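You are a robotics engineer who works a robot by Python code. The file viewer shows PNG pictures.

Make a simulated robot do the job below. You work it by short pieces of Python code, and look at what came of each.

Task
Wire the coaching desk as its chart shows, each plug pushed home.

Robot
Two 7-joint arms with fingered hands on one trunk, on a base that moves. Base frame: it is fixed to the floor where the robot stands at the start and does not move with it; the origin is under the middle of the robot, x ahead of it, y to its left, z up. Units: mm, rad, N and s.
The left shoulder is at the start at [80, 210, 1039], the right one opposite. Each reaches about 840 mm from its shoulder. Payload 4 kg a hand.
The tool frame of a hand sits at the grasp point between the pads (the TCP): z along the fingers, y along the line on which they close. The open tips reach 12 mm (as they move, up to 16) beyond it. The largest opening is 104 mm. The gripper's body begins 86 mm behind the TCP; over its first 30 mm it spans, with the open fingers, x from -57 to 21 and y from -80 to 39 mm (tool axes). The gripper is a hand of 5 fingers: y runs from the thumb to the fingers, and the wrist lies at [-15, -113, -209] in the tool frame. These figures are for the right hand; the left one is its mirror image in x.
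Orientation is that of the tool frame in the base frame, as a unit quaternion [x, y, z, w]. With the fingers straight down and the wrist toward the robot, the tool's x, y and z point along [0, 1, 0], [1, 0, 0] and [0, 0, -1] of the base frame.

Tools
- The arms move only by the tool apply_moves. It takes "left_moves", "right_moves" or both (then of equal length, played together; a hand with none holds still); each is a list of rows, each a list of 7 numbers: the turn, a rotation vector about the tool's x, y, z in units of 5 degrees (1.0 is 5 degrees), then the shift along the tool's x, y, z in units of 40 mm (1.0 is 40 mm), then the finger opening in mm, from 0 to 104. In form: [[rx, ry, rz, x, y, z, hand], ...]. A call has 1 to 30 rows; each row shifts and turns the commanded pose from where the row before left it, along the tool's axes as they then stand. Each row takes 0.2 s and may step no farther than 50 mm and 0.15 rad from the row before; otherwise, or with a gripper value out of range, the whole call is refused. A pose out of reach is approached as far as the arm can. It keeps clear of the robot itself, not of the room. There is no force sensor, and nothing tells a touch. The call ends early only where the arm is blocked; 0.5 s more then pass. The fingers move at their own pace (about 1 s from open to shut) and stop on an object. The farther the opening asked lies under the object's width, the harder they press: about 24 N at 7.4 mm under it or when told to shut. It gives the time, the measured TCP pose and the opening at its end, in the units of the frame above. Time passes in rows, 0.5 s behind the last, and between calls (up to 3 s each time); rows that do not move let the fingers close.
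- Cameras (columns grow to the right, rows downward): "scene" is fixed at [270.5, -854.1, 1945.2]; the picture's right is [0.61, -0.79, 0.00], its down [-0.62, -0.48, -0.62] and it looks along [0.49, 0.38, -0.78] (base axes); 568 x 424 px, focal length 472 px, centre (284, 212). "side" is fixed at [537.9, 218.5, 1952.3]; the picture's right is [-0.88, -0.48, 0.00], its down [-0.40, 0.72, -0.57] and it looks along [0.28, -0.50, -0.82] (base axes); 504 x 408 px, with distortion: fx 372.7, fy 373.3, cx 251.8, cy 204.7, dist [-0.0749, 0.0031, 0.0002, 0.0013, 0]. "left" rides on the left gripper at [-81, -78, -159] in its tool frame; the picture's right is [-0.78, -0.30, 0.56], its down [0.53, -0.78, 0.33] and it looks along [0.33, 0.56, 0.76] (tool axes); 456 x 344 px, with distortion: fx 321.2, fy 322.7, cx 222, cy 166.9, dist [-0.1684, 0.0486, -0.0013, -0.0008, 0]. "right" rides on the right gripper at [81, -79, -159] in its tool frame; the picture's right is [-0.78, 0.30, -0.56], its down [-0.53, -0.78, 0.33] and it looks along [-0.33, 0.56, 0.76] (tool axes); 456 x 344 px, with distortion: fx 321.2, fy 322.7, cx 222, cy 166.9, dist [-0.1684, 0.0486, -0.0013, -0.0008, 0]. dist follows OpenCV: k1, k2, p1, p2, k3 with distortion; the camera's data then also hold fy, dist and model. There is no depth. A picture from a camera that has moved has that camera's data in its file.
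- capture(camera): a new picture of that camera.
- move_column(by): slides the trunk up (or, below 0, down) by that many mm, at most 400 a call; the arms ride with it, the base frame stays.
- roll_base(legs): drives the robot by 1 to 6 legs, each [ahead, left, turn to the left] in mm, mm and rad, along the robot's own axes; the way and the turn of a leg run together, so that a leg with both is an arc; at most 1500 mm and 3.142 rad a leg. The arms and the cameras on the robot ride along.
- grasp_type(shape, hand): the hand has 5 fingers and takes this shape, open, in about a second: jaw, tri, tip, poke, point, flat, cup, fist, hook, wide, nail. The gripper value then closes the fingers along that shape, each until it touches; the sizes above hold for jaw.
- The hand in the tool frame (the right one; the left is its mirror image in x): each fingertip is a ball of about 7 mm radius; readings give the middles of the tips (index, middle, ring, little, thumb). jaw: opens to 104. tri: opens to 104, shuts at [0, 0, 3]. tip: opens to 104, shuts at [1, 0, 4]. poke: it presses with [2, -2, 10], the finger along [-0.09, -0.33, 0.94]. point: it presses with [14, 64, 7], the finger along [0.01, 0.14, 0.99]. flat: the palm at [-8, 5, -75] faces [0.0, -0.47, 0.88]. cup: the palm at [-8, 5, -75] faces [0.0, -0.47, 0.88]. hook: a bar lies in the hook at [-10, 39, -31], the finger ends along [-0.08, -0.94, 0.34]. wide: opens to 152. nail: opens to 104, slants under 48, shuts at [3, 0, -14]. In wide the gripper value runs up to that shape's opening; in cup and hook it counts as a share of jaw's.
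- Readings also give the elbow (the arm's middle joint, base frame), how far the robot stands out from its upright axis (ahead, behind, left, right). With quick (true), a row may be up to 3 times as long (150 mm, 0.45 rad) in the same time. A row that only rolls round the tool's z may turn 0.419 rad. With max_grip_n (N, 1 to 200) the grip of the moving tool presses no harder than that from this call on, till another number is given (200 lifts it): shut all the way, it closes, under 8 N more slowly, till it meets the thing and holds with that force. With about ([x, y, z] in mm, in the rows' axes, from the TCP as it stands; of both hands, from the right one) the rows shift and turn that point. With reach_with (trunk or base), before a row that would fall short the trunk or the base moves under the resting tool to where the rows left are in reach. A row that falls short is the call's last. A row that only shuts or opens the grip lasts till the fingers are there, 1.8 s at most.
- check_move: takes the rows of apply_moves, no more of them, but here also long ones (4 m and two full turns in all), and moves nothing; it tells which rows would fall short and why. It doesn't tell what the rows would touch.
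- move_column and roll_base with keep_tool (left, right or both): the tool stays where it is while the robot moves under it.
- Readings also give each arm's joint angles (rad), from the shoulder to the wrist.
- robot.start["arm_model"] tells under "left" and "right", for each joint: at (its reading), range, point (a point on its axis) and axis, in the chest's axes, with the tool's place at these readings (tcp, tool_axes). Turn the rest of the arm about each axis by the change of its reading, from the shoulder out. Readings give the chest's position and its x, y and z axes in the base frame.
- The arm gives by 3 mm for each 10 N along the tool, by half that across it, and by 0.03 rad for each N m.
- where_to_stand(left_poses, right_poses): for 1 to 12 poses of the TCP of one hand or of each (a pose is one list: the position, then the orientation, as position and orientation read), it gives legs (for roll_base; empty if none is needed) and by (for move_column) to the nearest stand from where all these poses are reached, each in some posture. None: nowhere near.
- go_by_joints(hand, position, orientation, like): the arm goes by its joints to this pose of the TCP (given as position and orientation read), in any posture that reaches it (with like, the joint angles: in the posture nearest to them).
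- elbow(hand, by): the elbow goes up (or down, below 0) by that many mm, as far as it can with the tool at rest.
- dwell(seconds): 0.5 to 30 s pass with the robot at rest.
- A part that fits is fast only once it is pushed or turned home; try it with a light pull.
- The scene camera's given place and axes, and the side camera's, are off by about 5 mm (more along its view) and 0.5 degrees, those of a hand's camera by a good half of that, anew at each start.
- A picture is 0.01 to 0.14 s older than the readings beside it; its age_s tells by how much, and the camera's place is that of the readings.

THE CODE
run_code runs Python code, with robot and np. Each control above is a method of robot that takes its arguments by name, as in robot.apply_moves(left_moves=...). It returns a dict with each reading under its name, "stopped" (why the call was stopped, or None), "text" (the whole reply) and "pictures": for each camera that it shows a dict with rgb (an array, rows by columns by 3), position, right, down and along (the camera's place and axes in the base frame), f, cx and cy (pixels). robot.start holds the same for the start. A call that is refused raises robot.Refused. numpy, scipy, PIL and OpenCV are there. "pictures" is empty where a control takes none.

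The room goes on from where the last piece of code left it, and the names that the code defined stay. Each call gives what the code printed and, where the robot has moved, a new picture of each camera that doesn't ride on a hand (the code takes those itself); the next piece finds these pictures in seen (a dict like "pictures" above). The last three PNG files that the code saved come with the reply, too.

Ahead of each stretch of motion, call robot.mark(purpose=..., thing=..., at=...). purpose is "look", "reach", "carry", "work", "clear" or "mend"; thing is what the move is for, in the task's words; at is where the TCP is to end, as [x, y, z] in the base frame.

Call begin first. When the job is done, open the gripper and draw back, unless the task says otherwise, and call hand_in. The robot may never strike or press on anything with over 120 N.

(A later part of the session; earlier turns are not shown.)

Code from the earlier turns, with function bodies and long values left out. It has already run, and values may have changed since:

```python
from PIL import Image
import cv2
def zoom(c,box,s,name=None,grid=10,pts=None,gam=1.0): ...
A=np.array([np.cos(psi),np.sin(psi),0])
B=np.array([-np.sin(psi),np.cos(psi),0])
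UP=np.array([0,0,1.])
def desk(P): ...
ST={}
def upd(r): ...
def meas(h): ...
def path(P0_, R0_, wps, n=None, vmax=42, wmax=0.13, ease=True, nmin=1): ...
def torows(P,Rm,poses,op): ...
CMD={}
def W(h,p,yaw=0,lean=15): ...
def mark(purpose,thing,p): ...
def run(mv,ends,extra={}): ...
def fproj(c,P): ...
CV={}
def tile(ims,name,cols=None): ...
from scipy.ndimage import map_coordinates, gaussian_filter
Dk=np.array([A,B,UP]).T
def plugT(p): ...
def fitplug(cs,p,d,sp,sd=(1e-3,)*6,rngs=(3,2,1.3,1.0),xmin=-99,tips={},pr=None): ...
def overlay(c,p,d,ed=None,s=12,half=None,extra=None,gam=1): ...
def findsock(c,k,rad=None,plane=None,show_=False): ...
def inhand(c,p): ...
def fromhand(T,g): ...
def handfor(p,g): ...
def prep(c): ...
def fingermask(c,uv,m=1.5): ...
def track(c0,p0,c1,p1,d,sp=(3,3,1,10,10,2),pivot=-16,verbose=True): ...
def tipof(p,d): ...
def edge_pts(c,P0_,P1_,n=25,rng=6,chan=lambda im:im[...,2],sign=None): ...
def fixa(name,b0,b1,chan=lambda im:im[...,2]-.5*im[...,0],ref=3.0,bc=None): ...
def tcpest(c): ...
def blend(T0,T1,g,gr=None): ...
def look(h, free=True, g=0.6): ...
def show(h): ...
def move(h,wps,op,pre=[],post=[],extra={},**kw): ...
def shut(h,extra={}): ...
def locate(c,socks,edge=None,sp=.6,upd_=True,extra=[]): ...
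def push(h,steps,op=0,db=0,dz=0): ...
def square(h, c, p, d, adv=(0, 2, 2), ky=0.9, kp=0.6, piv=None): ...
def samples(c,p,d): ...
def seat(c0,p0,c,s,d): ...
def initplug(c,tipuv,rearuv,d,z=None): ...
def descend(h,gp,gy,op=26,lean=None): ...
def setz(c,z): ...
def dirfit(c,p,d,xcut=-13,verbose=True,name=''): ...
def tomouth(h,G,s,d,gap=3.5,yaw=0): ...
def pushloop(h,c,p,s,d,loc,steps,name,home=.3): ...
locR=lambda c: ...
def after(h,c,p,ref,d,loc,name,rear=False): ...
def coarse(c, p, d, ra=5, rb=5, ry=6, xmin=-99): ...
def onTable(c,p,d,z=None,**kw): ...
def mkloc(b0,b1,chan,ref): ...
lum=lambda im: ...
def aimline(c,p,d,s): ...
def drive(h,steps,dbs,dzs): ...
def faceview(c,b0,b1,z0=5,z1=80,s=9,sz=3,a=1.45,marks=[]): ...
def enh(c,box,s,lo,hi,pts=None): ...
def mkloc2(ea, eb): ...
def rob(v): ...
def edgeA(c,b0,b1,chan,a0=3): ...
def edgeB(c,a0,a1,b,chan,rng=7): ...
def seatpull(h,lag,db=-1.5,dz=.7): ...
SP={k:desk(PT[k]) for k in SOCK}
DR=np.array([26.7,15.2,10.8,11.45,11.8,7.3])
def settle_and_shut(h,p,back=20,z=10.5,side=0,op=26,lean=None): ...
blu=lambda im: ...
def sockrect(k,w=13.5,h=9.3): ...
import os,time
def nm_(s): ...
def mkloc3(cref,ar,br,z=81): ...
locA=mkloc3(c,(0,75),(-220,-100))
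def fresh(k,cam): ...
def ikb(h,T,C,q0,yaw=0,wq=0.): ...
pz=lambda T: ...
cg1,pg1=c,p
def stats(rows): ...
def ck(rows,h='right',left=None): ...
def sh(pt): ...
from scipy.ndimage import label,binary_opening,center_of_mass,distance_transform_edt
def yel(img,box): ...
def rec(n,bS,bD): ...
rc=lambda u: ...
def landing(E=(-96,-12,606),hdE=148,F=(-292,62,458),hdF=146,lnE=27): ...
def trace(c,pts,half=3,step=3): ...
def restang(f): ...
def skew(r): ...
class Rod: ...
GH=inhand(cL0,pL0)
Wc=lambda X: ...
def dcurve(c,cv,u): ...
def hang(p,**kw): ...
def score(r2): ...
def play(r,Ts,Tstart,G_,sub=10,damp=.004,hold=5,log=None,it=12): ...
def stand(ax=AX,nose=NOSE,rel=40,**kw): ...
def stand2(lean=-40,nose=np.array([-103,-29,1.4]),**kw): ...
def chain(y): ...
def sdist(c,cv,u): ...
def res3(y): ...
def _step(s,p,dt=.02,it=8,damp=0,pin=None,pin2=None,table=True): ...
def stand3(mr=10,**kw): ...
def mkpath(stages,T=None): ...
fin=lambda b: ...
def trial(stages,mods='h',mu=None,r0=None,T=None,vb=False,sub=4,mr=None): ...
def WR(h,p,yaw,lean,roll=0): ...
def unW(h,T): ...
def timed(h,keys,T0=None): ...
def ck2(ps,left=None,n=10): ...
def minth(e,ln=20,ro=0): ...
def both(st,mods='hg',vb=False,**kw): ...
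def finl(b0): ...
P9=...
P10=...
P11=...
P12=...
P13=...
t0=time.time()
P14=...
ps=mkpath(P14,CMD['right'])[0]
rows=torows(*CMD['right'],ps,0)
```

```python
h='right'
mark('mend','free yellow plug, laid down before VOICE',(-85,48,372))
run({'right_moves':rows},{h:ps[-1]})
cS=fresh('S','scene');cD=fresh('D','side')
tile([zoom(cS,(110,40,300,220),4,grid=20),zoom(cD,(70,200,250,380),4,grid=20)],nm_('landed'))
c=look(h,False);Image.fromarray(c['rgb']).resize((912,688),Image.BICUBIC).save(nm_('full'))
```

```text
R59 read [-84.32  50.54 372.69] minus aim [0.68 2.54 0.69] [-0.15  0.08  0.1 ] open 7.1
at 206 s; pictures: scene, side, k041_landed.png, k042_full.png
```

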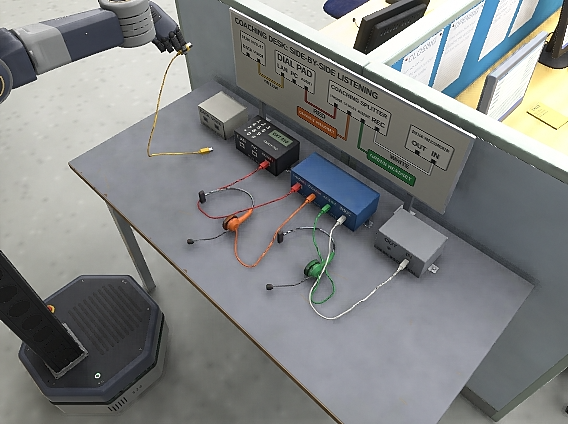

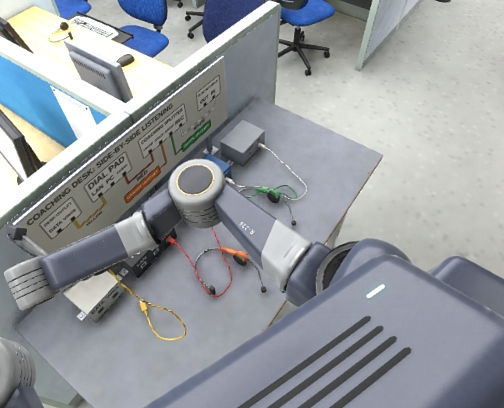

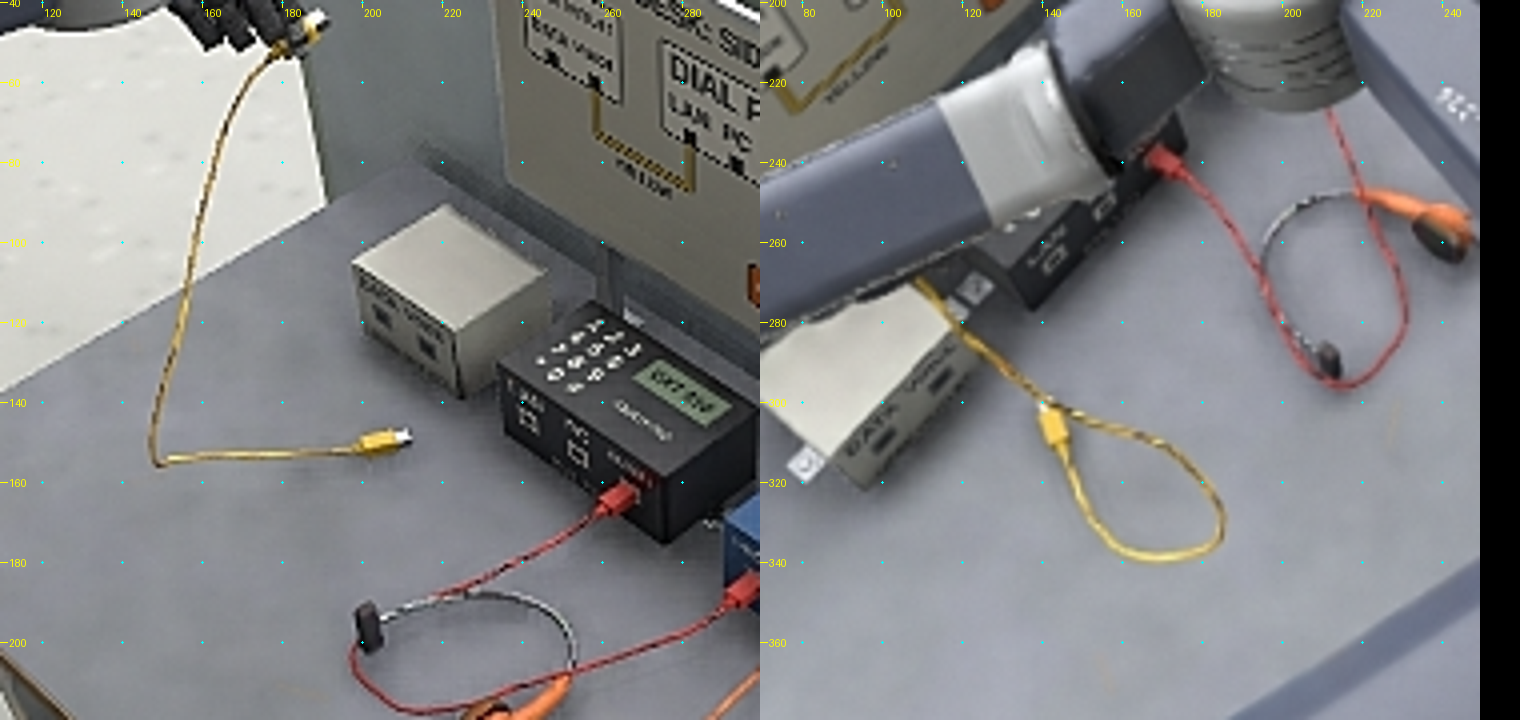

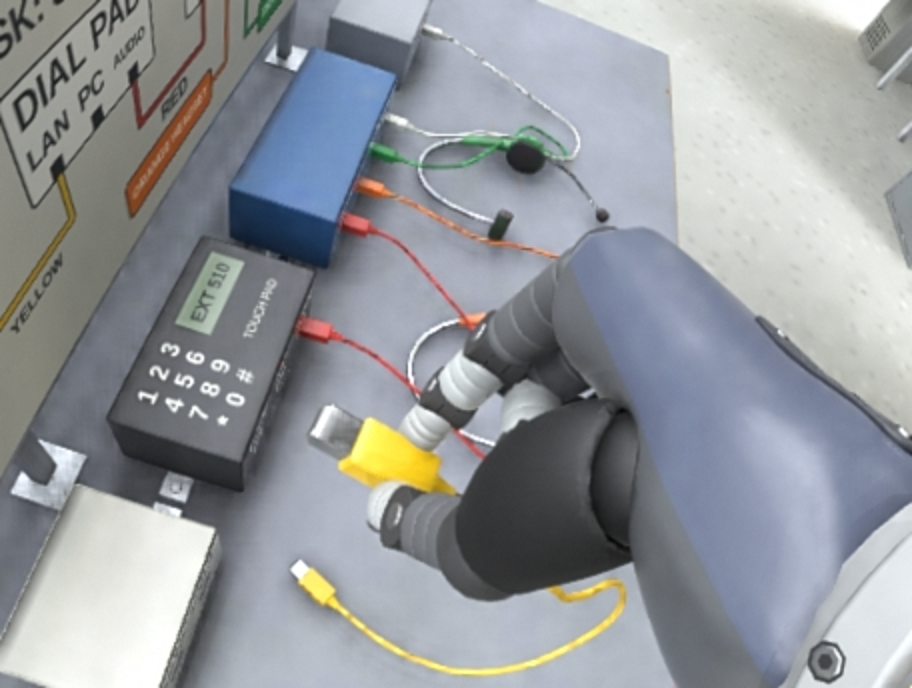

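```python
cL1=c;cS1=cS;cD1=cD
p0=fromhand(c['T'],GH);print('expected',p0)
q,_,sdv,ed=fitplug([c],p0+[0,0,0,0,0,6],DR,[2,2,2,10,10,15],rngs=(3,2,1.3,1));print(q,sdv[:6],inhand(c,q)[0],c['tips'][[0,4]]);pL1=q
pf=initplug(c,(148,282.5),(163.5,299),DR);pf,ed2=onTable(c,pf,DR)
tile([overlay(c,q,DR,ed[0],s=7),zoom(c,(145,185,235,265),7,gam=1.5),overlay(c,pf,DR,ed2,s=12)],nm_('held'))
for kw_ in (dict(mr=1,mu=.6),dict(mr=0,mu=.4)):
    Rr=trial(P14[:1]+[[(1,(-85,48,372),-6,20)]]*2,'h',**kw_);print(np.round(Rr['h'][0].curve()[::3]))
cv=Rr['h'][0].curve()
tile([zoom(cS,(110,40,300,220),4,grid=20,pts=fproj(cS,Wc(cv))),zoom(cD,(70,200,250,380),4,grid=20,pts=fproj(cD,Wc(cv)))],nm_('landed'))
```

```text
expected [-64.48  49.75 367.45  -6.04   3.7    6.33]
[-63.14  50.87 374.05  -9.32  12.28  -0.1 ] [0.04 0.15 0.38 0.26 0.52 0.45] [20.23 -2.51  5.88] [[  1.4  10.1   4.6]
 [  1.9 -15.    3.8]]
  on desk [-68.5   24.61   7.   -28.4   -0.    -0.01] in hand [-107.38   23.17  350.11]
   h [(-100, 45, 6, -20, -3, -175)] (-100, 45, 6, -21, -3, -175) mid [-280.   13.  179.] nose a -129 -84
[[-105.   51.  364.]
 [-173.   54.  309.]
 [-228.   28.  246.]
 [-280.   13.  179.]
 [-270.   48.  104.]
 [-214.   78.   44.]
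 [-137.   59.    8.]
 [-100.   45.    6.]]
   h [(-99, 46, 6, -31, -3, -175)] (-98, 46, 6, -31, -3, -175) mid [-280.   28.  175.] nose a -131 -83
[[-105.   51.  364.]
 [-172.   57.  309.]
 [-228.   37.  244.]
 [-280.   28.  175.]
 [-266.   66.  103.]
 [-206.   93.   45.]
 [-133.   66.    8.]
 [ -98.   46.    6.]]
at 206 s; pictures: k043_held.png, k044_landed.png
```

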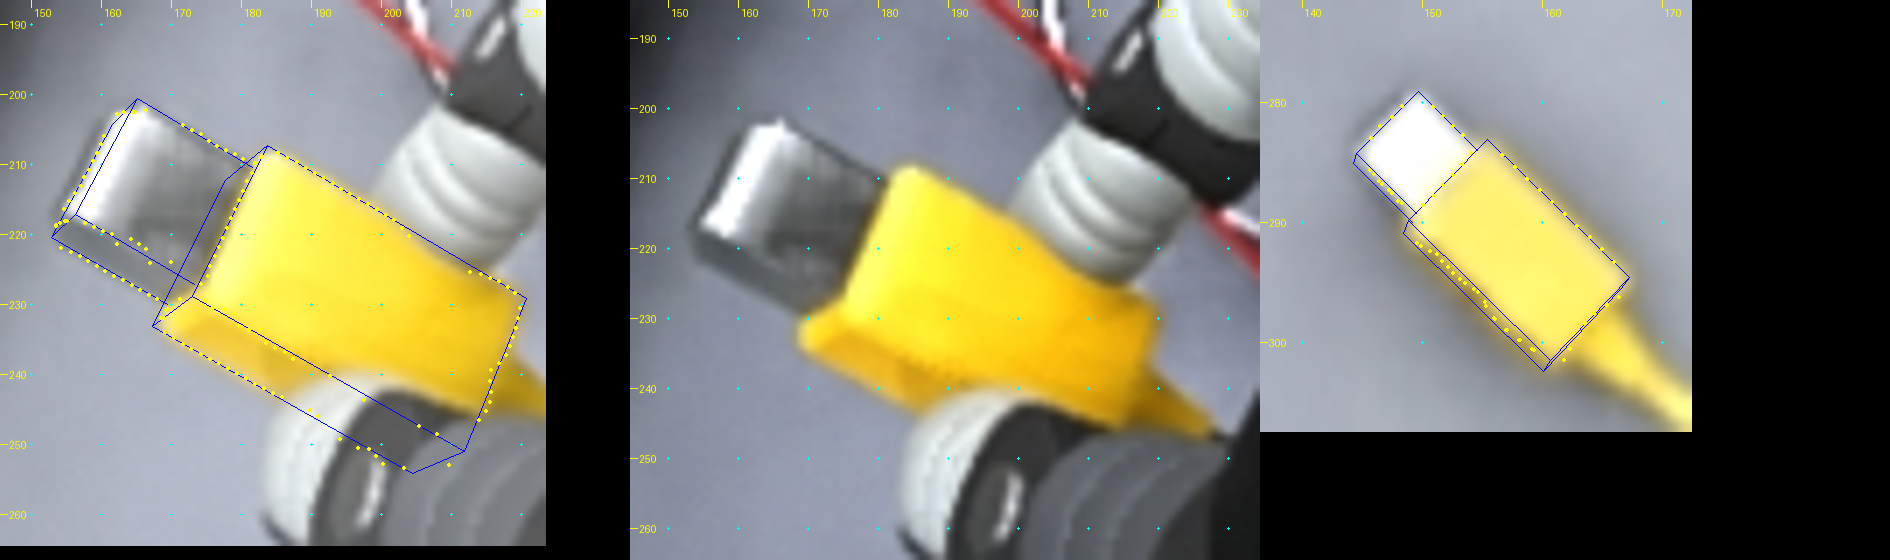

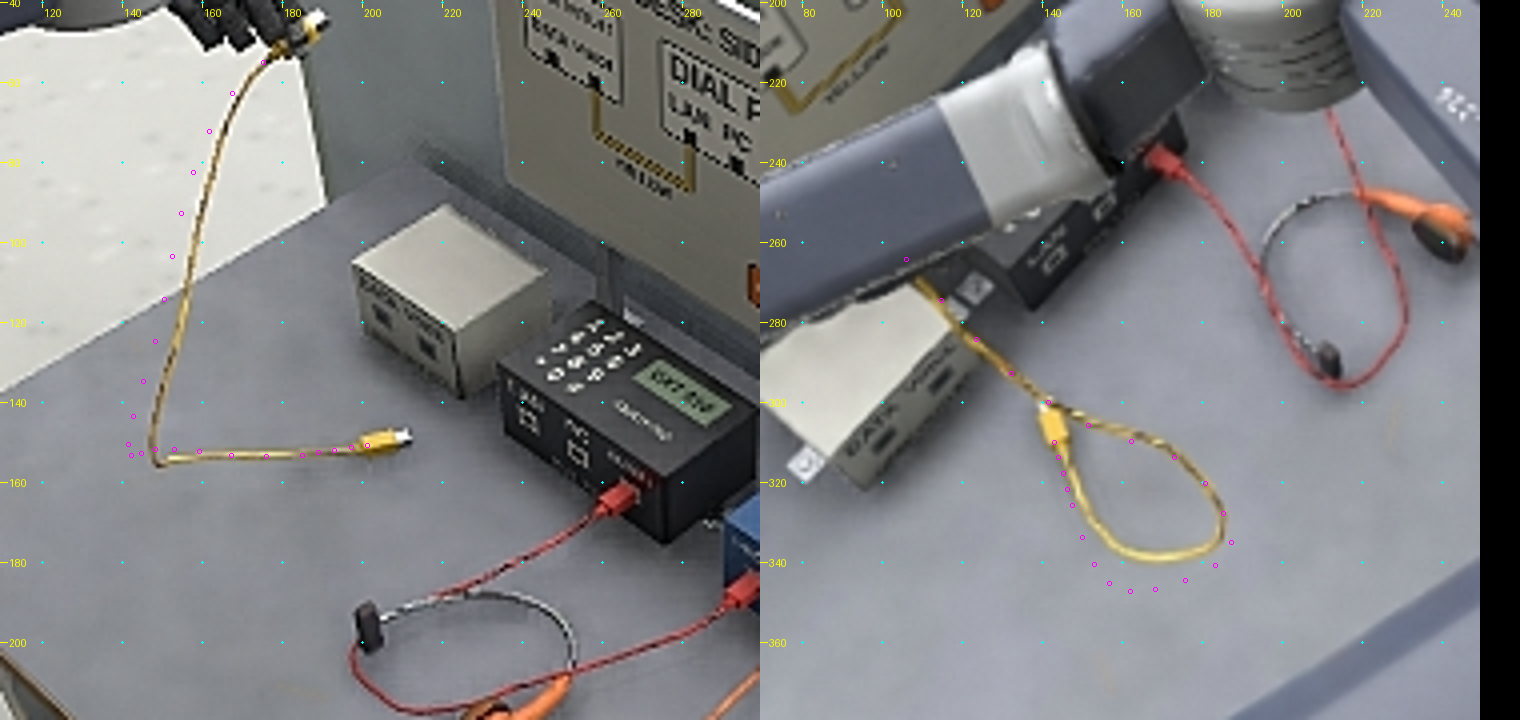

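```python
GH=inhand(cL1,pL1);Tn=cL1['T']
def setreal(r,mr,mu):
    r=r.copy();r.mr=0;r.mu=r.mu*0+mu;Q,S=plugT(pf);S=Dk.T@S;n1=desk(Q)+S[:,0]*12.8;n0=r.x[-4:].mean(0);r0_=r.x[-12:-8].mean(0);r1=desk(Q)-S[:,0]*26.7
    for i in range(1,31):
        u=min(1,i/20);r.step(fromhand(Tn,GH),dt=.05,it=8,damp=.5,pin=n0+u*(n1-n0)-UP*.8,pin2=r0_+u*(r1-r0_)-UP*.8)
    r.mr=mr;r.N*=.6;r.v=0
    for i in range(20): r.step(fromhand(Tn,GH),dt=.04,it=10,damp=.3)
    return r
M2={k:setreal(Rr['h'][0],*v) for k,v in dict(a=(0,.5),b=(1,1.),c=(3,1.),d=(2,.6)).items()}
for k,r in M2.items(): print(k,r.plug())
cv=M2['b'].curve()
tile([zoom(cS1,(110,40,300,220),4,grid=20,pts=fproj(cS1,Wc(cv))),zoom(cD1,(70,200,250,380),4,grid=20,pts=fproj(cD1,Wc(cv)))],nm_('landed'))
E1=[('col',-296),[(9,(-85,-64,46),0,14)],[(4,(-42,-64,45),0,12)],[(4,(-20,-64,45),0,12)]]
E2=[[(8,(-85,-64,356),0,16)],('col',-296),[(4,(-42,-64,45),0,12)],[(4,(-20,-64,45),0,12)]]
for E_ in(E1,E2): print();RR=trial(E_,'abcd',r0=M2)
```

```text
a [ -69.   25.    6.  -30.   -2. -175.]
b [ -69.   25.    6.  -30.   -2. -175.]
c [ -69.   25.    6.  -30.   -2. -175.]
d [ -69.   25.    6.  -30.   -2. -176.]

   a [(-83, 2, 6, -36, 0, 0), (-82, 2, 6, -37, 0, 0)] (-82, 1, 6, -40, 0, 0) mid [-290.  -11.    3.] nose a -72 -58
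   b [(-83, 3, 6, -32, 0, 0), (-83, 3, 6, -33, 0, 0)] (-82, 2, 6, -36, 0, 0) mid [-287.   10.    3.] nose a -72 -58
   c [(-81, 6, 9, -31, 0, -29), (-82, 3, 6, -31, 0, -1)] (-82, 3, 6, -33, 0, 0) mid [-289.    0.    3.] nose a -71 -58
   d [(-82, 3, 6, -32, 0, -1), (-82, 2, 6, -32, 0, 0)] (-81, 2, 6, -36, 0, 0) mid [-291.  -10.    3.] nose a -71 -58

   a [(-75, 25, 6, 22, -2, -174), (-65, 2, 6, 23, 0, 0)] (-65, 2, 6, 23, 0, 0) mid [-272. -149.    3.] nose a -63 -53
   b [(-74, 26, 6, 7, -2, -174), (-70, 1, 6, 9, 0, 0)] (-70, 2, 6, 11, 0, 0) mid [-275. -144.    3.] nose a -61 -58
   c [(-72, 26, 6, -3, -3, -174), (-73, 26, 7, 0, 0, -171)] (-72, 13, 9, 2, 0, -76) mid [-265. -152.    3.] nose a -60 -58
   d [(-73, 26, 6, 11, -2, -174), (-68, 2, 6, 19, 0, 0)] (-68, 2, 6, 19, 0, 0) mid [-272. -149.    3.] nose a -61 -55
at 206 s; pictures: k045_landed.png
```

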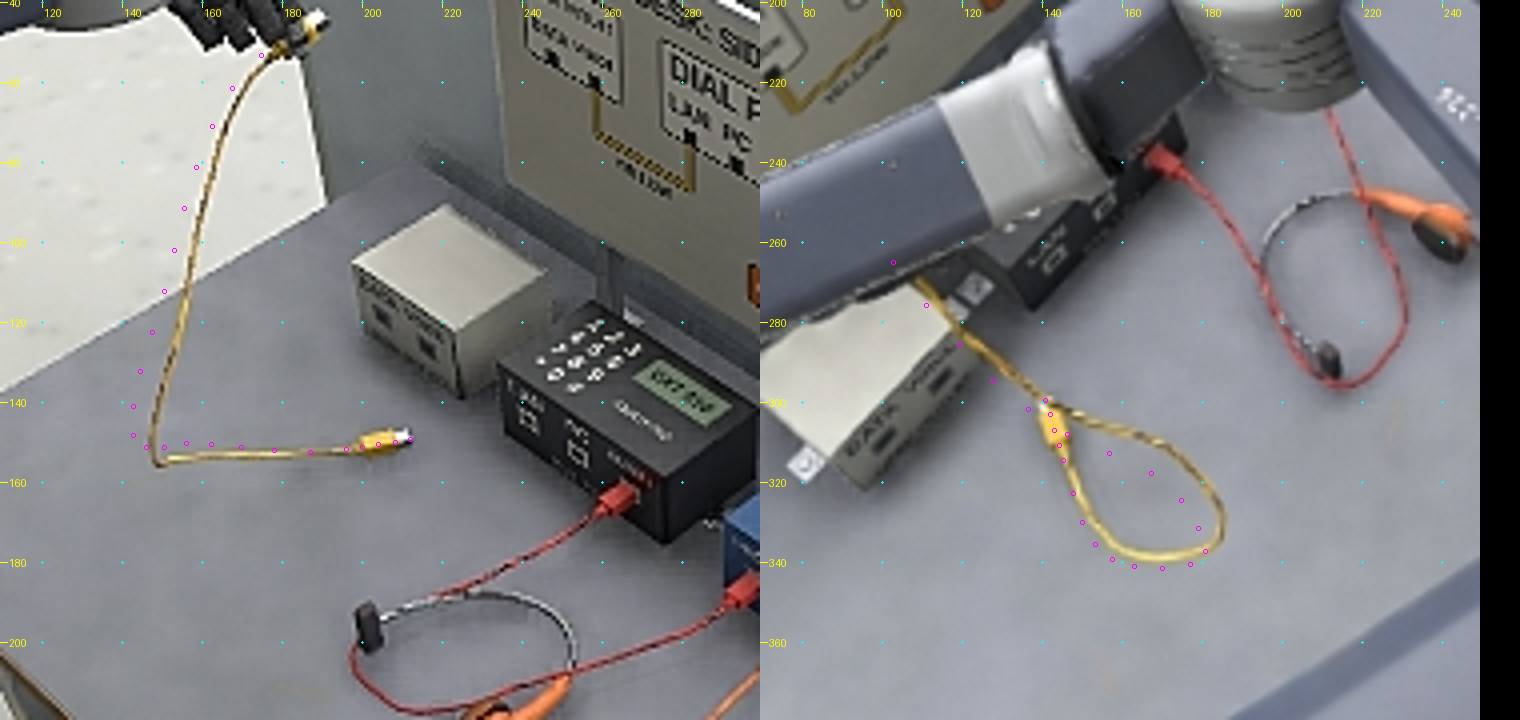

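```python
up=lambda p_:(p_[0],p_[1],p_[2]+296)
for hd in (-30,-38,-45):
    wps=[W(h,up((-85,-64,46)),0,14),W(h,up((-14,-64,46)),0,10),W(h,up((-40,-50,80)),-5,20),W(h,up((-100,12,40)),hd,20),W(h,up((-100,14,11)),hd,20),W(h,up((-80,40,50)),-5,20),W(h,up((-60,59,47)),0,20),W(h,up((-12,59,47)),0,20)]
    ps=path(*CMD[h],wps,n=30,ease=False);print(hd,ck2(ps))
```

```text
-30 every row is in reach
-38 ('right', 'first', array([-98.,   8., 346., -34.,  20.,   0.]), 'joint 6, 7 at its end (1 is at the shoulder)', '7.0', '0.035')
-45 ('right', 'first', array([-96.,   4., 351., -37.,  20.,   0.]), 'joint 6, 7 at its end (1 is at the shoulder)', '10.0', '0.07')
at 206 s; pictures: scene, side
```

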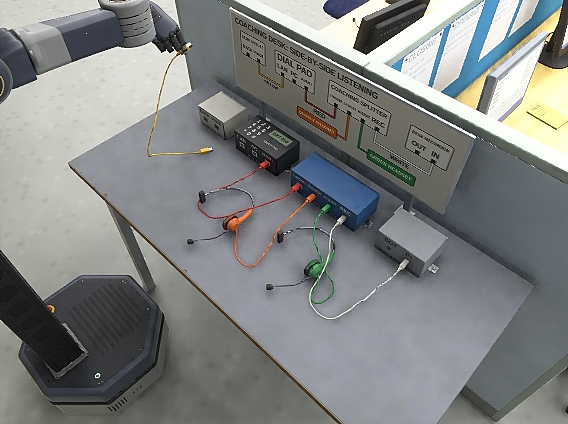

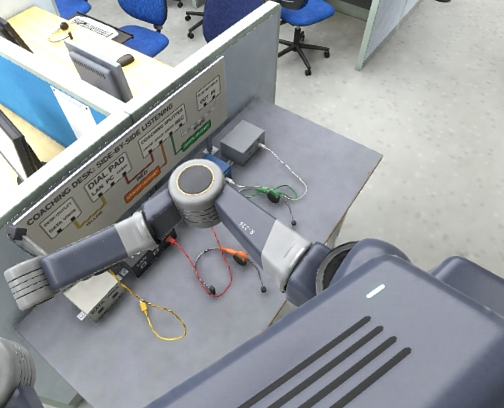

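```python
for b_ in (10,-10,-30):
    E3=[[(6,(-88,b_,364),-2,18)],('col',-296),[(7,(-85,-64,46),0,14)],[(4,(-42,-64,45),0,12)],[(4,(-20,-64,45),0,12)]]
    print(b_);RR=trial(E3,'abcd',r0=M2)
```

```text
10
   a [(-69, 25, 6, -28, -2, -175), (-80, 2, 6, -27, 0, 0), (-80, 3, 6, -25, 0, 0)] (-79, 3, 6, -27, 0, 0) mid [-294.  -39.    3.] nose a -69 -57
   b [(-69, 25, 6, -30, -2, -175), (-82, 3, 6, -29, 0, 0), (-82, 3, 6, -29, 0, 0)] (-82, 3, 6, -29, 0, 0) mid [-294.  -27.    3.] nose a -71 -58
   c [(-69, 25, 6, -30, -2, -175), (-77, 11, 10, -29, 0, -66), (-81, 3, 6, -28, 0, 0)] (-81, 3, 6, -28, 0, 0) mid [-294.  -38.    3.] nose a -70 -58
   d [(-69, 25, 6, -29, -2, -175), (-81, 3, 6, -28, 0, 0), (-80, 3, 6, -27, 0, 0)] (-80, 3, 6, -27, 0, 0) mid [-294.  -37.    3.] nose a -69 -58
-10
   a [(-70, 25, 6, -13, -2, -175), (-76, 1, 6, -12, 0, 0), (-76, 1, 6, -11, 0, 0)] (-75, 1, 6, -12, 0, 0) mid [-293.  -72.    3.] nose a -63 -57
   b [(-69, 25, 6, -29, -3, -175), (-81, 3, 6, -27, 0, 0), (-81, 4, 6, -26, 0, 0)] (-81, 4, 6, -25, 0, 0) mid [-295.  -46.    3.] nose a -70 -58
   c [(-69, 25, 6, -30, -2, -175), (-76, 13, 9, -27, 0, -73), (-81, 4, 6, -25, 0, 0)] (-80, 4, 6, -24, 0, 0) mid [-295.  -56.    3.] nose a -69 -58
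   d [(-69, 25, 6, -28, -3, -175), (-79, 3, 6, -22, 0, 0), (-79, 3, 6, -20, 0, 0)] (-79, 4, 6, -20, 0, 0) mid [-294.  -56.    3.] nose a -68 -58
-30
   a [(-72, 26, 6, 3, -2, -175), (-71, 1, 6, 4, 0, 0), (-71, 1, 6, 5, 0, 0)] (-71, 1, 6, 4, 0, 0) mid [-288. -103.    3.] nose a -60 -58
   b [(-71, 26, 6, -17, -3, -174), (-78, 2, 6, -15, 0, 0), (-78, 2, 6, -13, 0, 0)] (-77, 3, 6, -12, 0, 0) mid [-293.  -81.    3.] nose a -66 -58
   c [(-69, 25, 6, -29, -3, -175), (-70, 24, 8, -26, -1, -157), (-77, 3, 6, -14, 0, -1)] (-77, 3, 6, -13, 0, 0) mid [-293.  -78.    3.] nose a -65 -58
   d [(-70, 25, 6, -14, -3, -174), (-75, 2, 6, -8, 0, 0), (-75, 2, 6, -6, 0, 0)] (-75, 2, 6, -5, 0, 0) mid [-291.  -88.    3.] nose a -63 -58
at 206 s; pictures: none, as the robot has not moved
```

```python
ps,_=timed(h,[(6,(-88,-24,360),0,16)]);rows=torows(*CMD[h],ps,0);t=ck(rows);print(t)
if t.startswith('every'):
    mark('carry','held yellow plug to dial pad LAN',(-40,-64,45))
    run({'right_moves':rows},{h:ps[-1]})
    c=look(h,False);cL2=c
    r=upd(robot.move_column(by=-296));print(r['stopped'],r['time_s'],ST['trunk travel left (down, up)'])
    for h_ in ('left','right'): CMD[h_]=meas(h_);print(desk(CMD[h_][0]))
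    c=look(h)
    cS=fresh('S','scene');cD=fresh('D','side')
    tile([zoom(cS,(110,40,300,220),4,grid=20),zoom(cD,(70,200,250,380),4,grid=20)],nm_('down'))
    tile([Image.fromarray(cL2['rgb']).resize((684,516),Image.BICUBIC),Image.fromarray(c['rgb']).resize((912,688),Image.BICUBIC)],nm_('full'))
```

```text
every row is in reach
R60 read [-89.52 -22.25 360.93] minus aim [-1.52  1.75  0.93] [ 0.02 -0.21 -0.11] open 7.1
None 211.9 [-542.0, 298.0]
[-270.52  544.5   172.55]
[-89.47 -22.39  65.45]
R61 read [-90.69 -22.05  65.59] minus aim [-1.22  0.34  0.14] [ 0.    0.02 -0.02] open 7.6
at 212 s; pictures: scene, side, k046_down.png, k047_full.png
```

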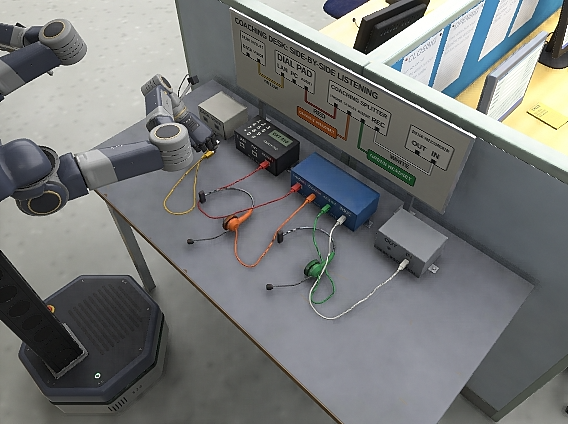

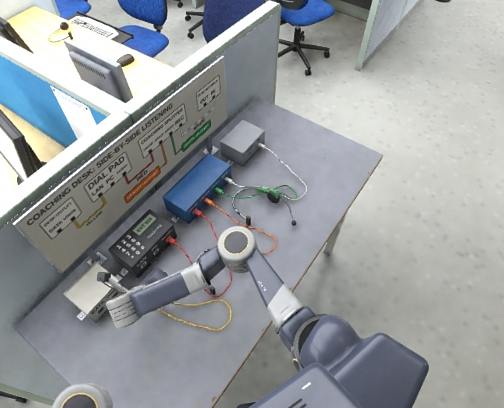

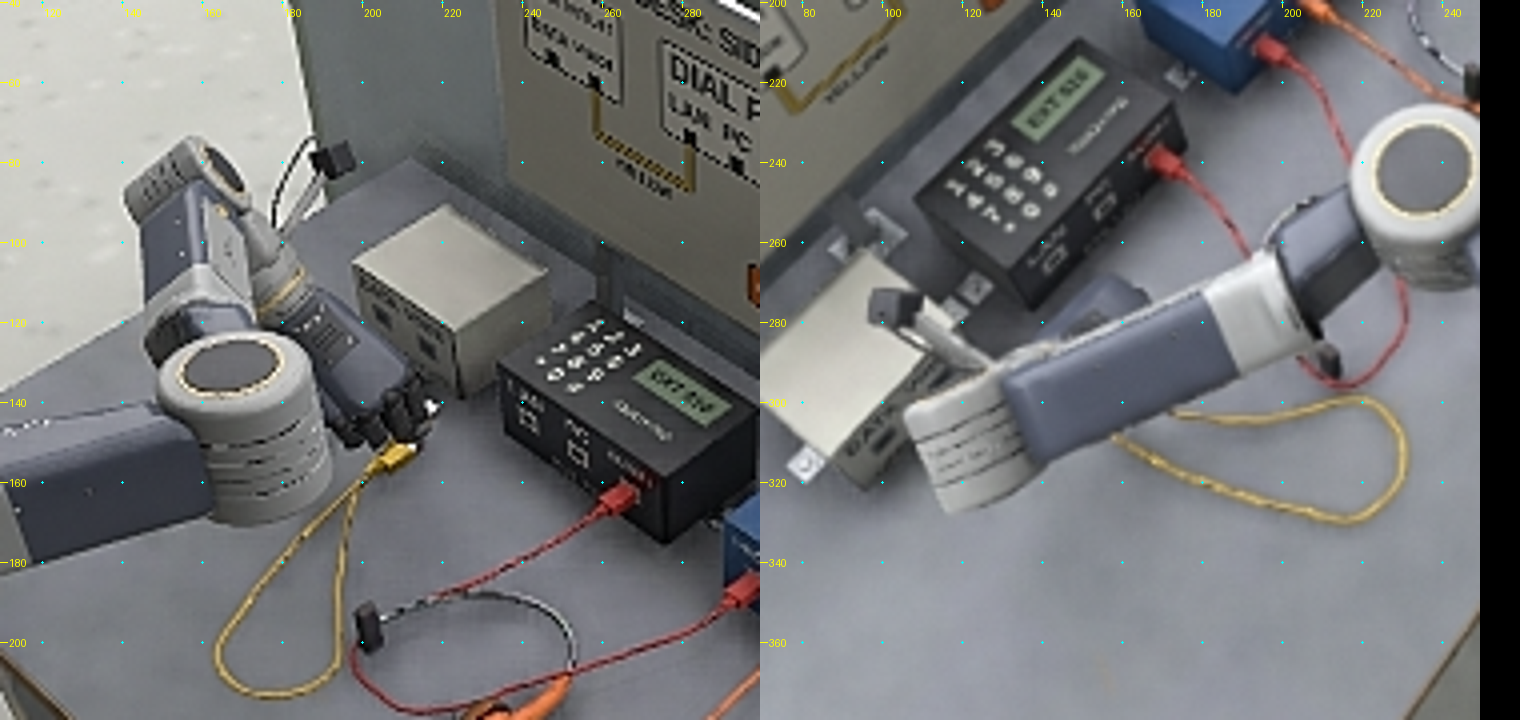

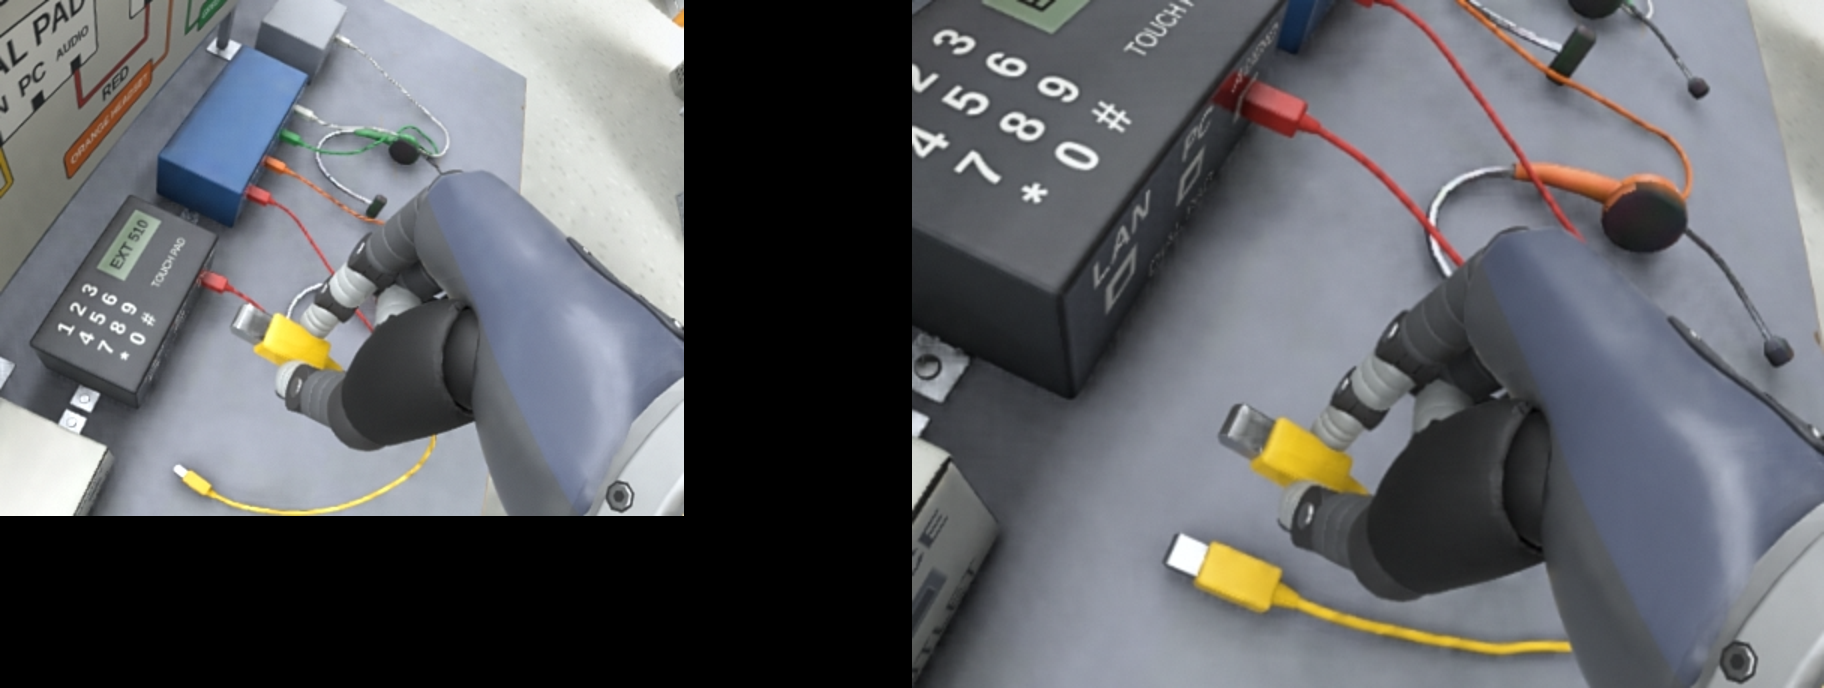

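```python
pf1=initplug(cL2,(117,312),(139,326),DR);pf1,_=onTable(cL2,pf1,DR)
for k in ['LAN','PC']: print(k,findsock(c,k))
c=locate(c,['LAN','PC'])
pf2=initplug(c,(130,274),(183,295),DR);pf2,ed2=onTable(c,pf2,DR)
p0=fromhand(c['T'],GH);print('expected',p0)
q,_,sdv,ed=fitplug([c],p0,DR,[2,2,2,10,10,15],rngs=(3,2,1.3,1));print(q,sdv[:6],inhand(c,q)[0],c['tips'][[0,4]]);dirfit(c,q,DR)
tile([overlay(c,q,DR,ed[0],s=7),zoom(c,(145,185,235,265),7,gam=1.2)],nm_('held'))
faceview(c,-20,-150,s=7,sz=4,a=SP['LAN'][0],marks=[(SP[k][1],41.3) for k in ['PC','LAN']]).save(nm_('face'))
print('top print check');cc=locA(dict(c));CV[c['name']]=c
```

```text
on desk [-70.95  12.54   7.   -14.99   0.    -0.01] in hand [-81.02 -34.69 345.04]
LAN (array([104.28, 139.48]), array([-1.54, -2.86]), np.float64(0.09548753270107646))
PC (array([138.94,  87.81]), array([-2.63, -2.96]), np.float64(0.10395227727716672))
  locate [0.74 0.   0.08] [ 0.   -0.01  0.02] n 2 0 res [ 0.   -0.12 -0.14  0.06] -> [-89.46 -22.18  65.61]
  on desk [-67.82   8.67   7.    -0.02  -0.    -0.  ] in hand [  4.34 -30.88  62.31]
expected [-68.39 -19.71  65.63  -3.5    8.58  -0.16]
[-68.88 -21.    62.3   -4.81   5.6    0.38] [0.05 0.18 0.45 0.28 0.58 0.47] [18.84 -1.21  8.93] [[  1.4  10.1   4.6]
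 [  1.9 -15.    3.8]]
 given [-4.81  5.6 ] dirfit [-1.42 12.79] [0.87 2.08] [(0, 13), (0, 12), (0, 13), (1, 11), (1, 15), (0, 12), (0, 12), (0, 11), (1, 12)]
top print check
  top print: shift [0.12 1.37] cost 0.063 n 16010 -> [-89.35 -20.89  65.61]
at 212 s; pictures: k048_held.png, k049_face.png
```

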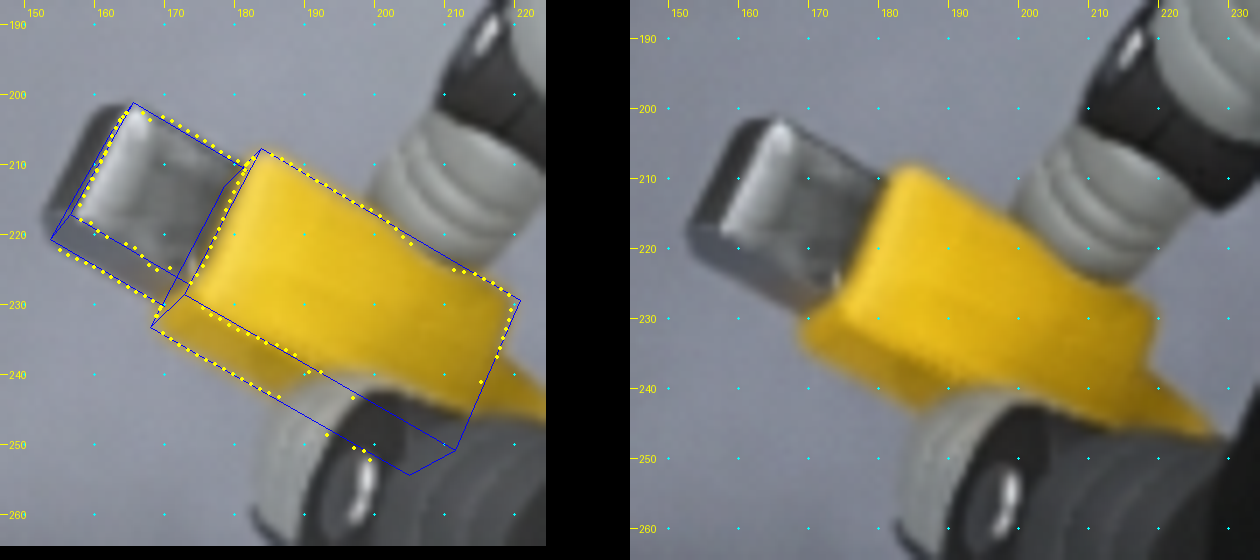

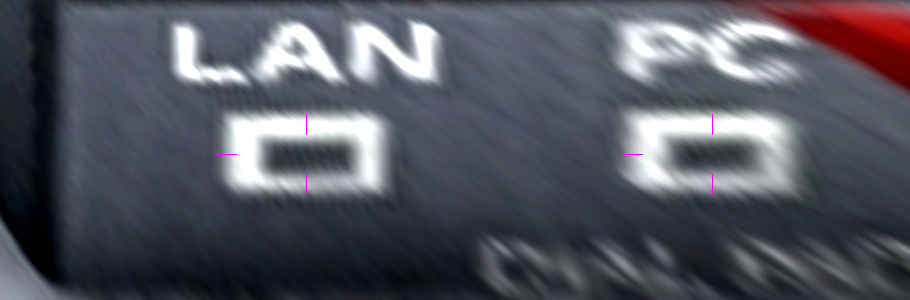

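```python
def frus(x0,x1,w0,h0,w1,h1):
    V=np.array([(x,sy*w/2,sz*hh/2) for x,w,hh in((x0,w0,h0),(x1,w1,h1)) for sy,sz in((-1,-1),(1,-1),(1,1),(-1,1))],float)
    return V,[(3,2,1,0),(4,5,6,7),(0,1,5,4),(1,2,6,5),(2,3,7,6),(3,0,4,7)]
DF=np.array([26.9,15.4,10.9,11.5,12,8,13.,9.2,5.2])
def render(c,p,D,box,ss=6):
    x0,y0,x1,y1=box;P,Rm=plugT(p);cam=Rm.T@(c['position']-P);lab=np.zeros(((y1-y0)*ss,(x1-x0)*ss),np.uint8)
    sol=[frus(-D[0],0,D[1],D[2],D[1],D[2]),frus(0,D[3],D[4],D[5],D[4],D[5]),frus(D[3],D[6],D[4],D[5],D[7],D[8])]
    order=[0,1,2] if cam[0]>D[3] else([0,2,1] if cam[0]>0 else[2,1,0])
    for k in order:
        V,Fc=sol[k];uv=(fproj(c,P+V@Rm.T)-[x0-.5,y0-.5])*ss-.5
        for j,f_ in enumerate(Fc):
            if (k==1 and j<2) or (k==2 and j==0): continue
            n=np.cross(V[f_[1]]-V[f_[0]],V[f_[2]]-V[f_[1]])
            if n@(cam-V[f_[0]])>0: cv2.fillConvexPoly(lab,np.round(uv[list(f_)]*16).astype(np.int32),1+6*k+j,shift=4)
    return lab
def rfit(c,p,D=DF,fix=(),free_d=(),prior=None,fing=True,sg=.65,show=False,xmax=None):
    P,Rm=plugT(p);V=np.r_[frus(-D[0],D[6],D[1],D[2],D[1],D[2])[0]];uv=fproj(c,P+V@Rm.T)
    box=(int(uv[:,0].min())-7,int(uv[:,1].min())-7,int(uv[:,0].max())+8,int(uv[:,1].max())+8);x0,y0,x1,y1=box;ss=6
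    img=c['rgb'][y0:y1,x0:x1].astype(float);yy,xx=np.mgrid[y0:y1,x0:x1];lab0=render(c,p,D,box,1)
    m=distance_transform_edt(lab0==0)<4
    if fing: m&=~np.array([[fingermask(c,np.array([x,y],float),1.5) if m[y-y0,x-x0] else True for x in range(x0,x1)] for y in range(y0,y1)])
    # leave out the strain relief
    cone=np.zeros_like(lab0);cv2.fillConvexPoly(cone,np.round(cv2.convexHull((fproj(c,P+frus(-D[0]-10,-D[0]+.5,11,9,11,9)[0]@Rm.T)-[x0,y0]).astype(np.float32))).astype(np.int32),1)
    m&=~((cone>0)&(distance_transform_edt(lab0>0)<1.5))
    u,v=(xx[m]-xx[m].mean())/25,(yy[m]-yy[m].mean())/25;Bs=np.c_[np.ones_like(u),u,v,u*u,u*v,v*v];I=img[m];w=np.ones(len(I))
    fr=[i for i in range(6) if i not in fix];piv=-15
    def unpack(y):
        q=np.array(p,float);q[fr]=y[:len(fr)];d=D.copy();d[list(free_d)]=y[len(fr):];return q,d
    def model(y):
        q,d=unpack(y);lab=render(c,q,d,box,ss);cols=[];reg=[]
        for L_ in np.unique(lab):
            a=cv2.resize((lab==L_).astype(np.float32),(x1-x0,y1-y0),interpolation=cv2.INTER_AREA);a=gaussian_filter(a,sg);a=(a+.35*(a-gaussian_filter(a,1.3)))[m]
            nb=6 if a.sum()>120 else 1;cols.append(a[:,None]*Bs[:,:nb])
        X=np.hstack(cols);co=np.linalg.solve((X*w[:,None]).T@X+1e-3*np.eye(X.shape[1]),(X*w[:,None]).T@I);return X@co
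    def f(y):
        r_=((model(y)-I)*np.sqrt(w)[:,None]).ravel()/25
        return np.r_[r_,prior(unpack(y)[0])] if prior else r_
    y=np.r_[np.array(p,float)[fr],D[list(free_d)]];st=np.r_[np.array([.15,.15,.4,.6,1.2,1.2])[fr],np.full(len(free_d),.25)]
    for it in range(9):
        r0=f(y);J=np.array([(f(y+st*e)-f(y-st*e))/2 for e in np.eye(len(y))]).T;dy=np.linalg.solve(J.T@J+.02*np.eye(len(y)),-J.T@r0)
        y=y+np.clip(dy,-3,3)*st;e=np.linalg.norm(model(y)-I,axis=1);w=1/(1+(e/18)**2)
    q,d=unpack(y);out=img.copy();out[m]=model(y)
    rfit.im=zoom(np.clip(np.hstack([img,out]),0,255).astype(np.uint8),(0,0,2*(x1-x0),y1-y0),5,grid=0)
    return q,d,round(float(np.sqrt(np.mean(np.minimum(e,40)**2))),1)
ims=[];t0=time.time()
q1,d1,e=rfit(cg1,pg1,fix=(2,4,5),free_d=range(9));print(q1,d1,e);ims.append(rfit.im)
q2,d2,e=rfit(c,pf2,fix=(2,4,5),free_d=range(9),fing=False);print(q2,d2,e);ims.append(rfit.im)
DF=(d1+d2)/2
for cc,pp,fg in((cg1,q1,True),(c,q2,False),(c,q+[0,0,1,1.5,4,0],True),(cL1,pL1,True)):
    r_=rfit(cc,pp,DF,fing=fg);print(r_[0],r_[2],inhand(cc,r_[0])[0]);ims.append(rfit.im)
tile(ims[:6],nm_('rfit'),cols=2);print(time.time()-t0)
zoom(cL2,(108,300,150,336),16).save(nm_('cL2'))
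```

```text
[ 125.68 -923.11    7.01   -5.01   -0.      0.01] [27.07 14.66 14.1  11.28 11.65 10.54 12.91  8.98  4.25] 13.3
[-67.58   8.84   7.    -0.09  -0.    -0.  ] [27.22 15.12 11.77 11.1  11.48  8.49 12.62 10.56  4.53] 10.3
[ 125.75 -922.25    9.41   -5.12   -0.27    1.2 ] 13.9 [17.65 -4.21  9.61]
[-67.81   8.95   6.32  -0.39  -1.87   2.03] 10.2 [  4.16 -31.17  62.97]
[-68.34 -20.63  62.76  -3.12   8.86   2.8 ] 14.3 [19.48 -1.59  8.65]
[-63.36  49.16 369.44  -7.39  14.47  -1.71] 15.2 [18.62 -0.8  10.2 ]
32.98721241950989
at 212 s; pictures: k050_rfit.png, k051_cL2.png
```

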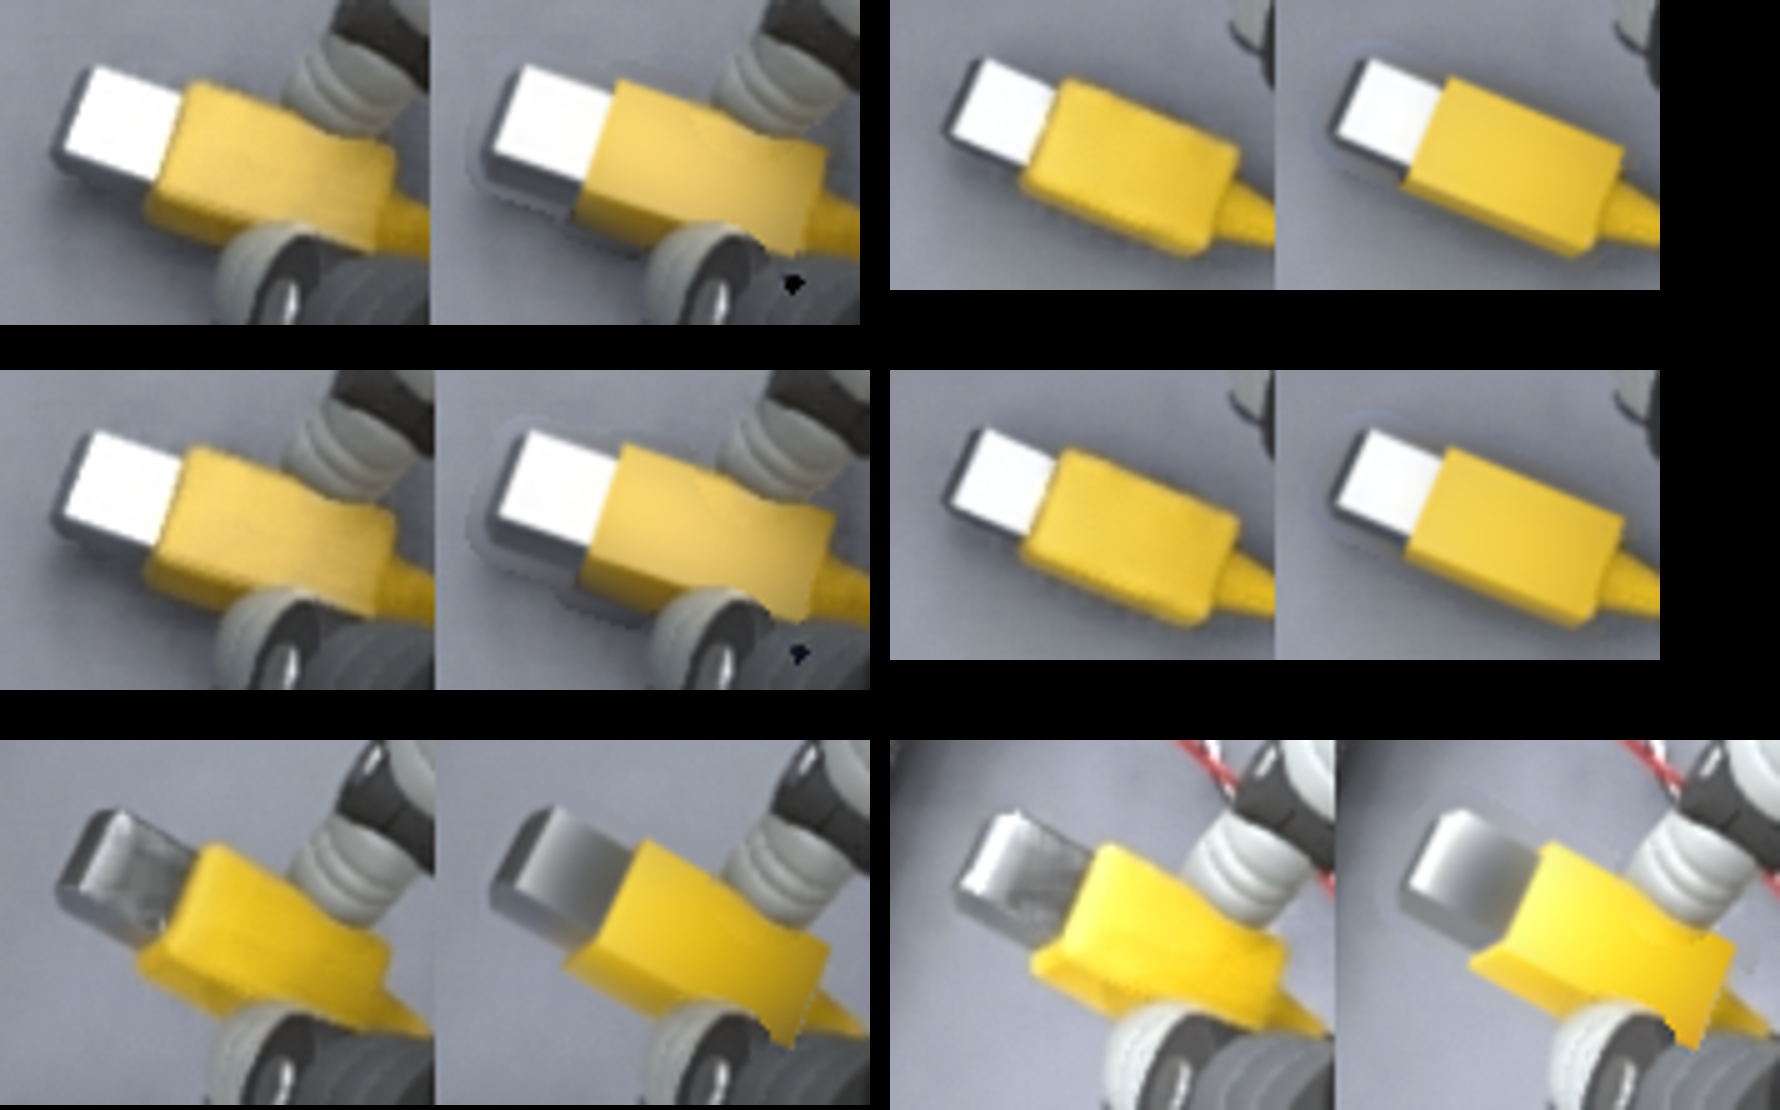

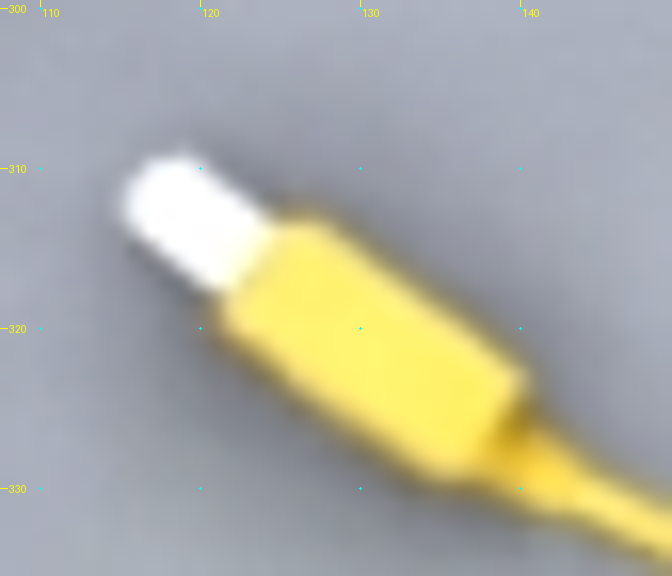

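```python
pm=np.array([-68.65,-20.8,62.5,-3.2,9.5,1.2]);G=inhand(c,pm);print(G[0]);cg2,pg2=c,pm
s=np.array(SP['LAN']);locL=mkloc3(c,(0,80),(-150,-25))
tgt=handfor([s[0]-DR[3]-7,s[1],s[2],0,1.5,0],G);print(unW(h,tgt))
P,Rm=CMD[h]
w1=(tgt[0]-A*24+UP*2+B*4,blend((P,Rm),tgt,.85)[1])
ps=path(P,Rm,[w1,(tgt[0]-A*6,tgt[1])],vmax=20,wmax=.06)+[(tgt[0]-A*1.5,tgt[1]),tgt]
rows=torows(P,Rm,ps,0);t=ck(rows);print(stats(rows),t)
if t.startswith('every'):
    run({'right_moves':rows},{h:tgt})
    c=look(h);c=locL(c);p0=fromhand(c['T'],G);print('expected',p0)
    p,M=track(cg2,pg2,c,p0,DR,sp=(2,2,.3,10,3,1));print('tip',tipof(p,DR),'socket',s)
    tile([overlay(c,p,DR,M,s=8),Image.fromarray(c['rgb']).resize((912,688),Image.BICUBIC)],nm_('mouth'))
```

```text
[19.11 -1.42  8.81]
[-37.82 -66.25  47.31   3.04   8.19  -0.76]
(8, array([ 6., 13., 17., 17., 13.,  6.,  4.,  2.]), array([0.01, 0.03, 0.04, 0.05, 0.02, 0.01, 0.  , 0.  ])) every row is in reach
R62 read [-37.55 -66.08  46.72] minus aim [ 0.28  0.17 -0.59] [0.15 0.17 0.4 ] open 7.6
  top print: shift [0.18 0.03] cost 0.022 n 30755 -> [-37.49 -66.11  46.96]
expected [-17.44 -63.63  40.92   0.2    1.41   0.07]
track [-17.48 -63.68  41.16   0.65   2.97  -0.69] sd [0.05 0.11 0.24 0.19 0.34 0.3 ] n 131 of 162 rms 0.9 pivot shift [-0.02 -0.18 -0.19]
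tip [ -6.04 -63.55  41.75] socket [  0.7  -63.84  41.3 ]
at 214 s; pictures: scene, side, k052_mouth.png
```

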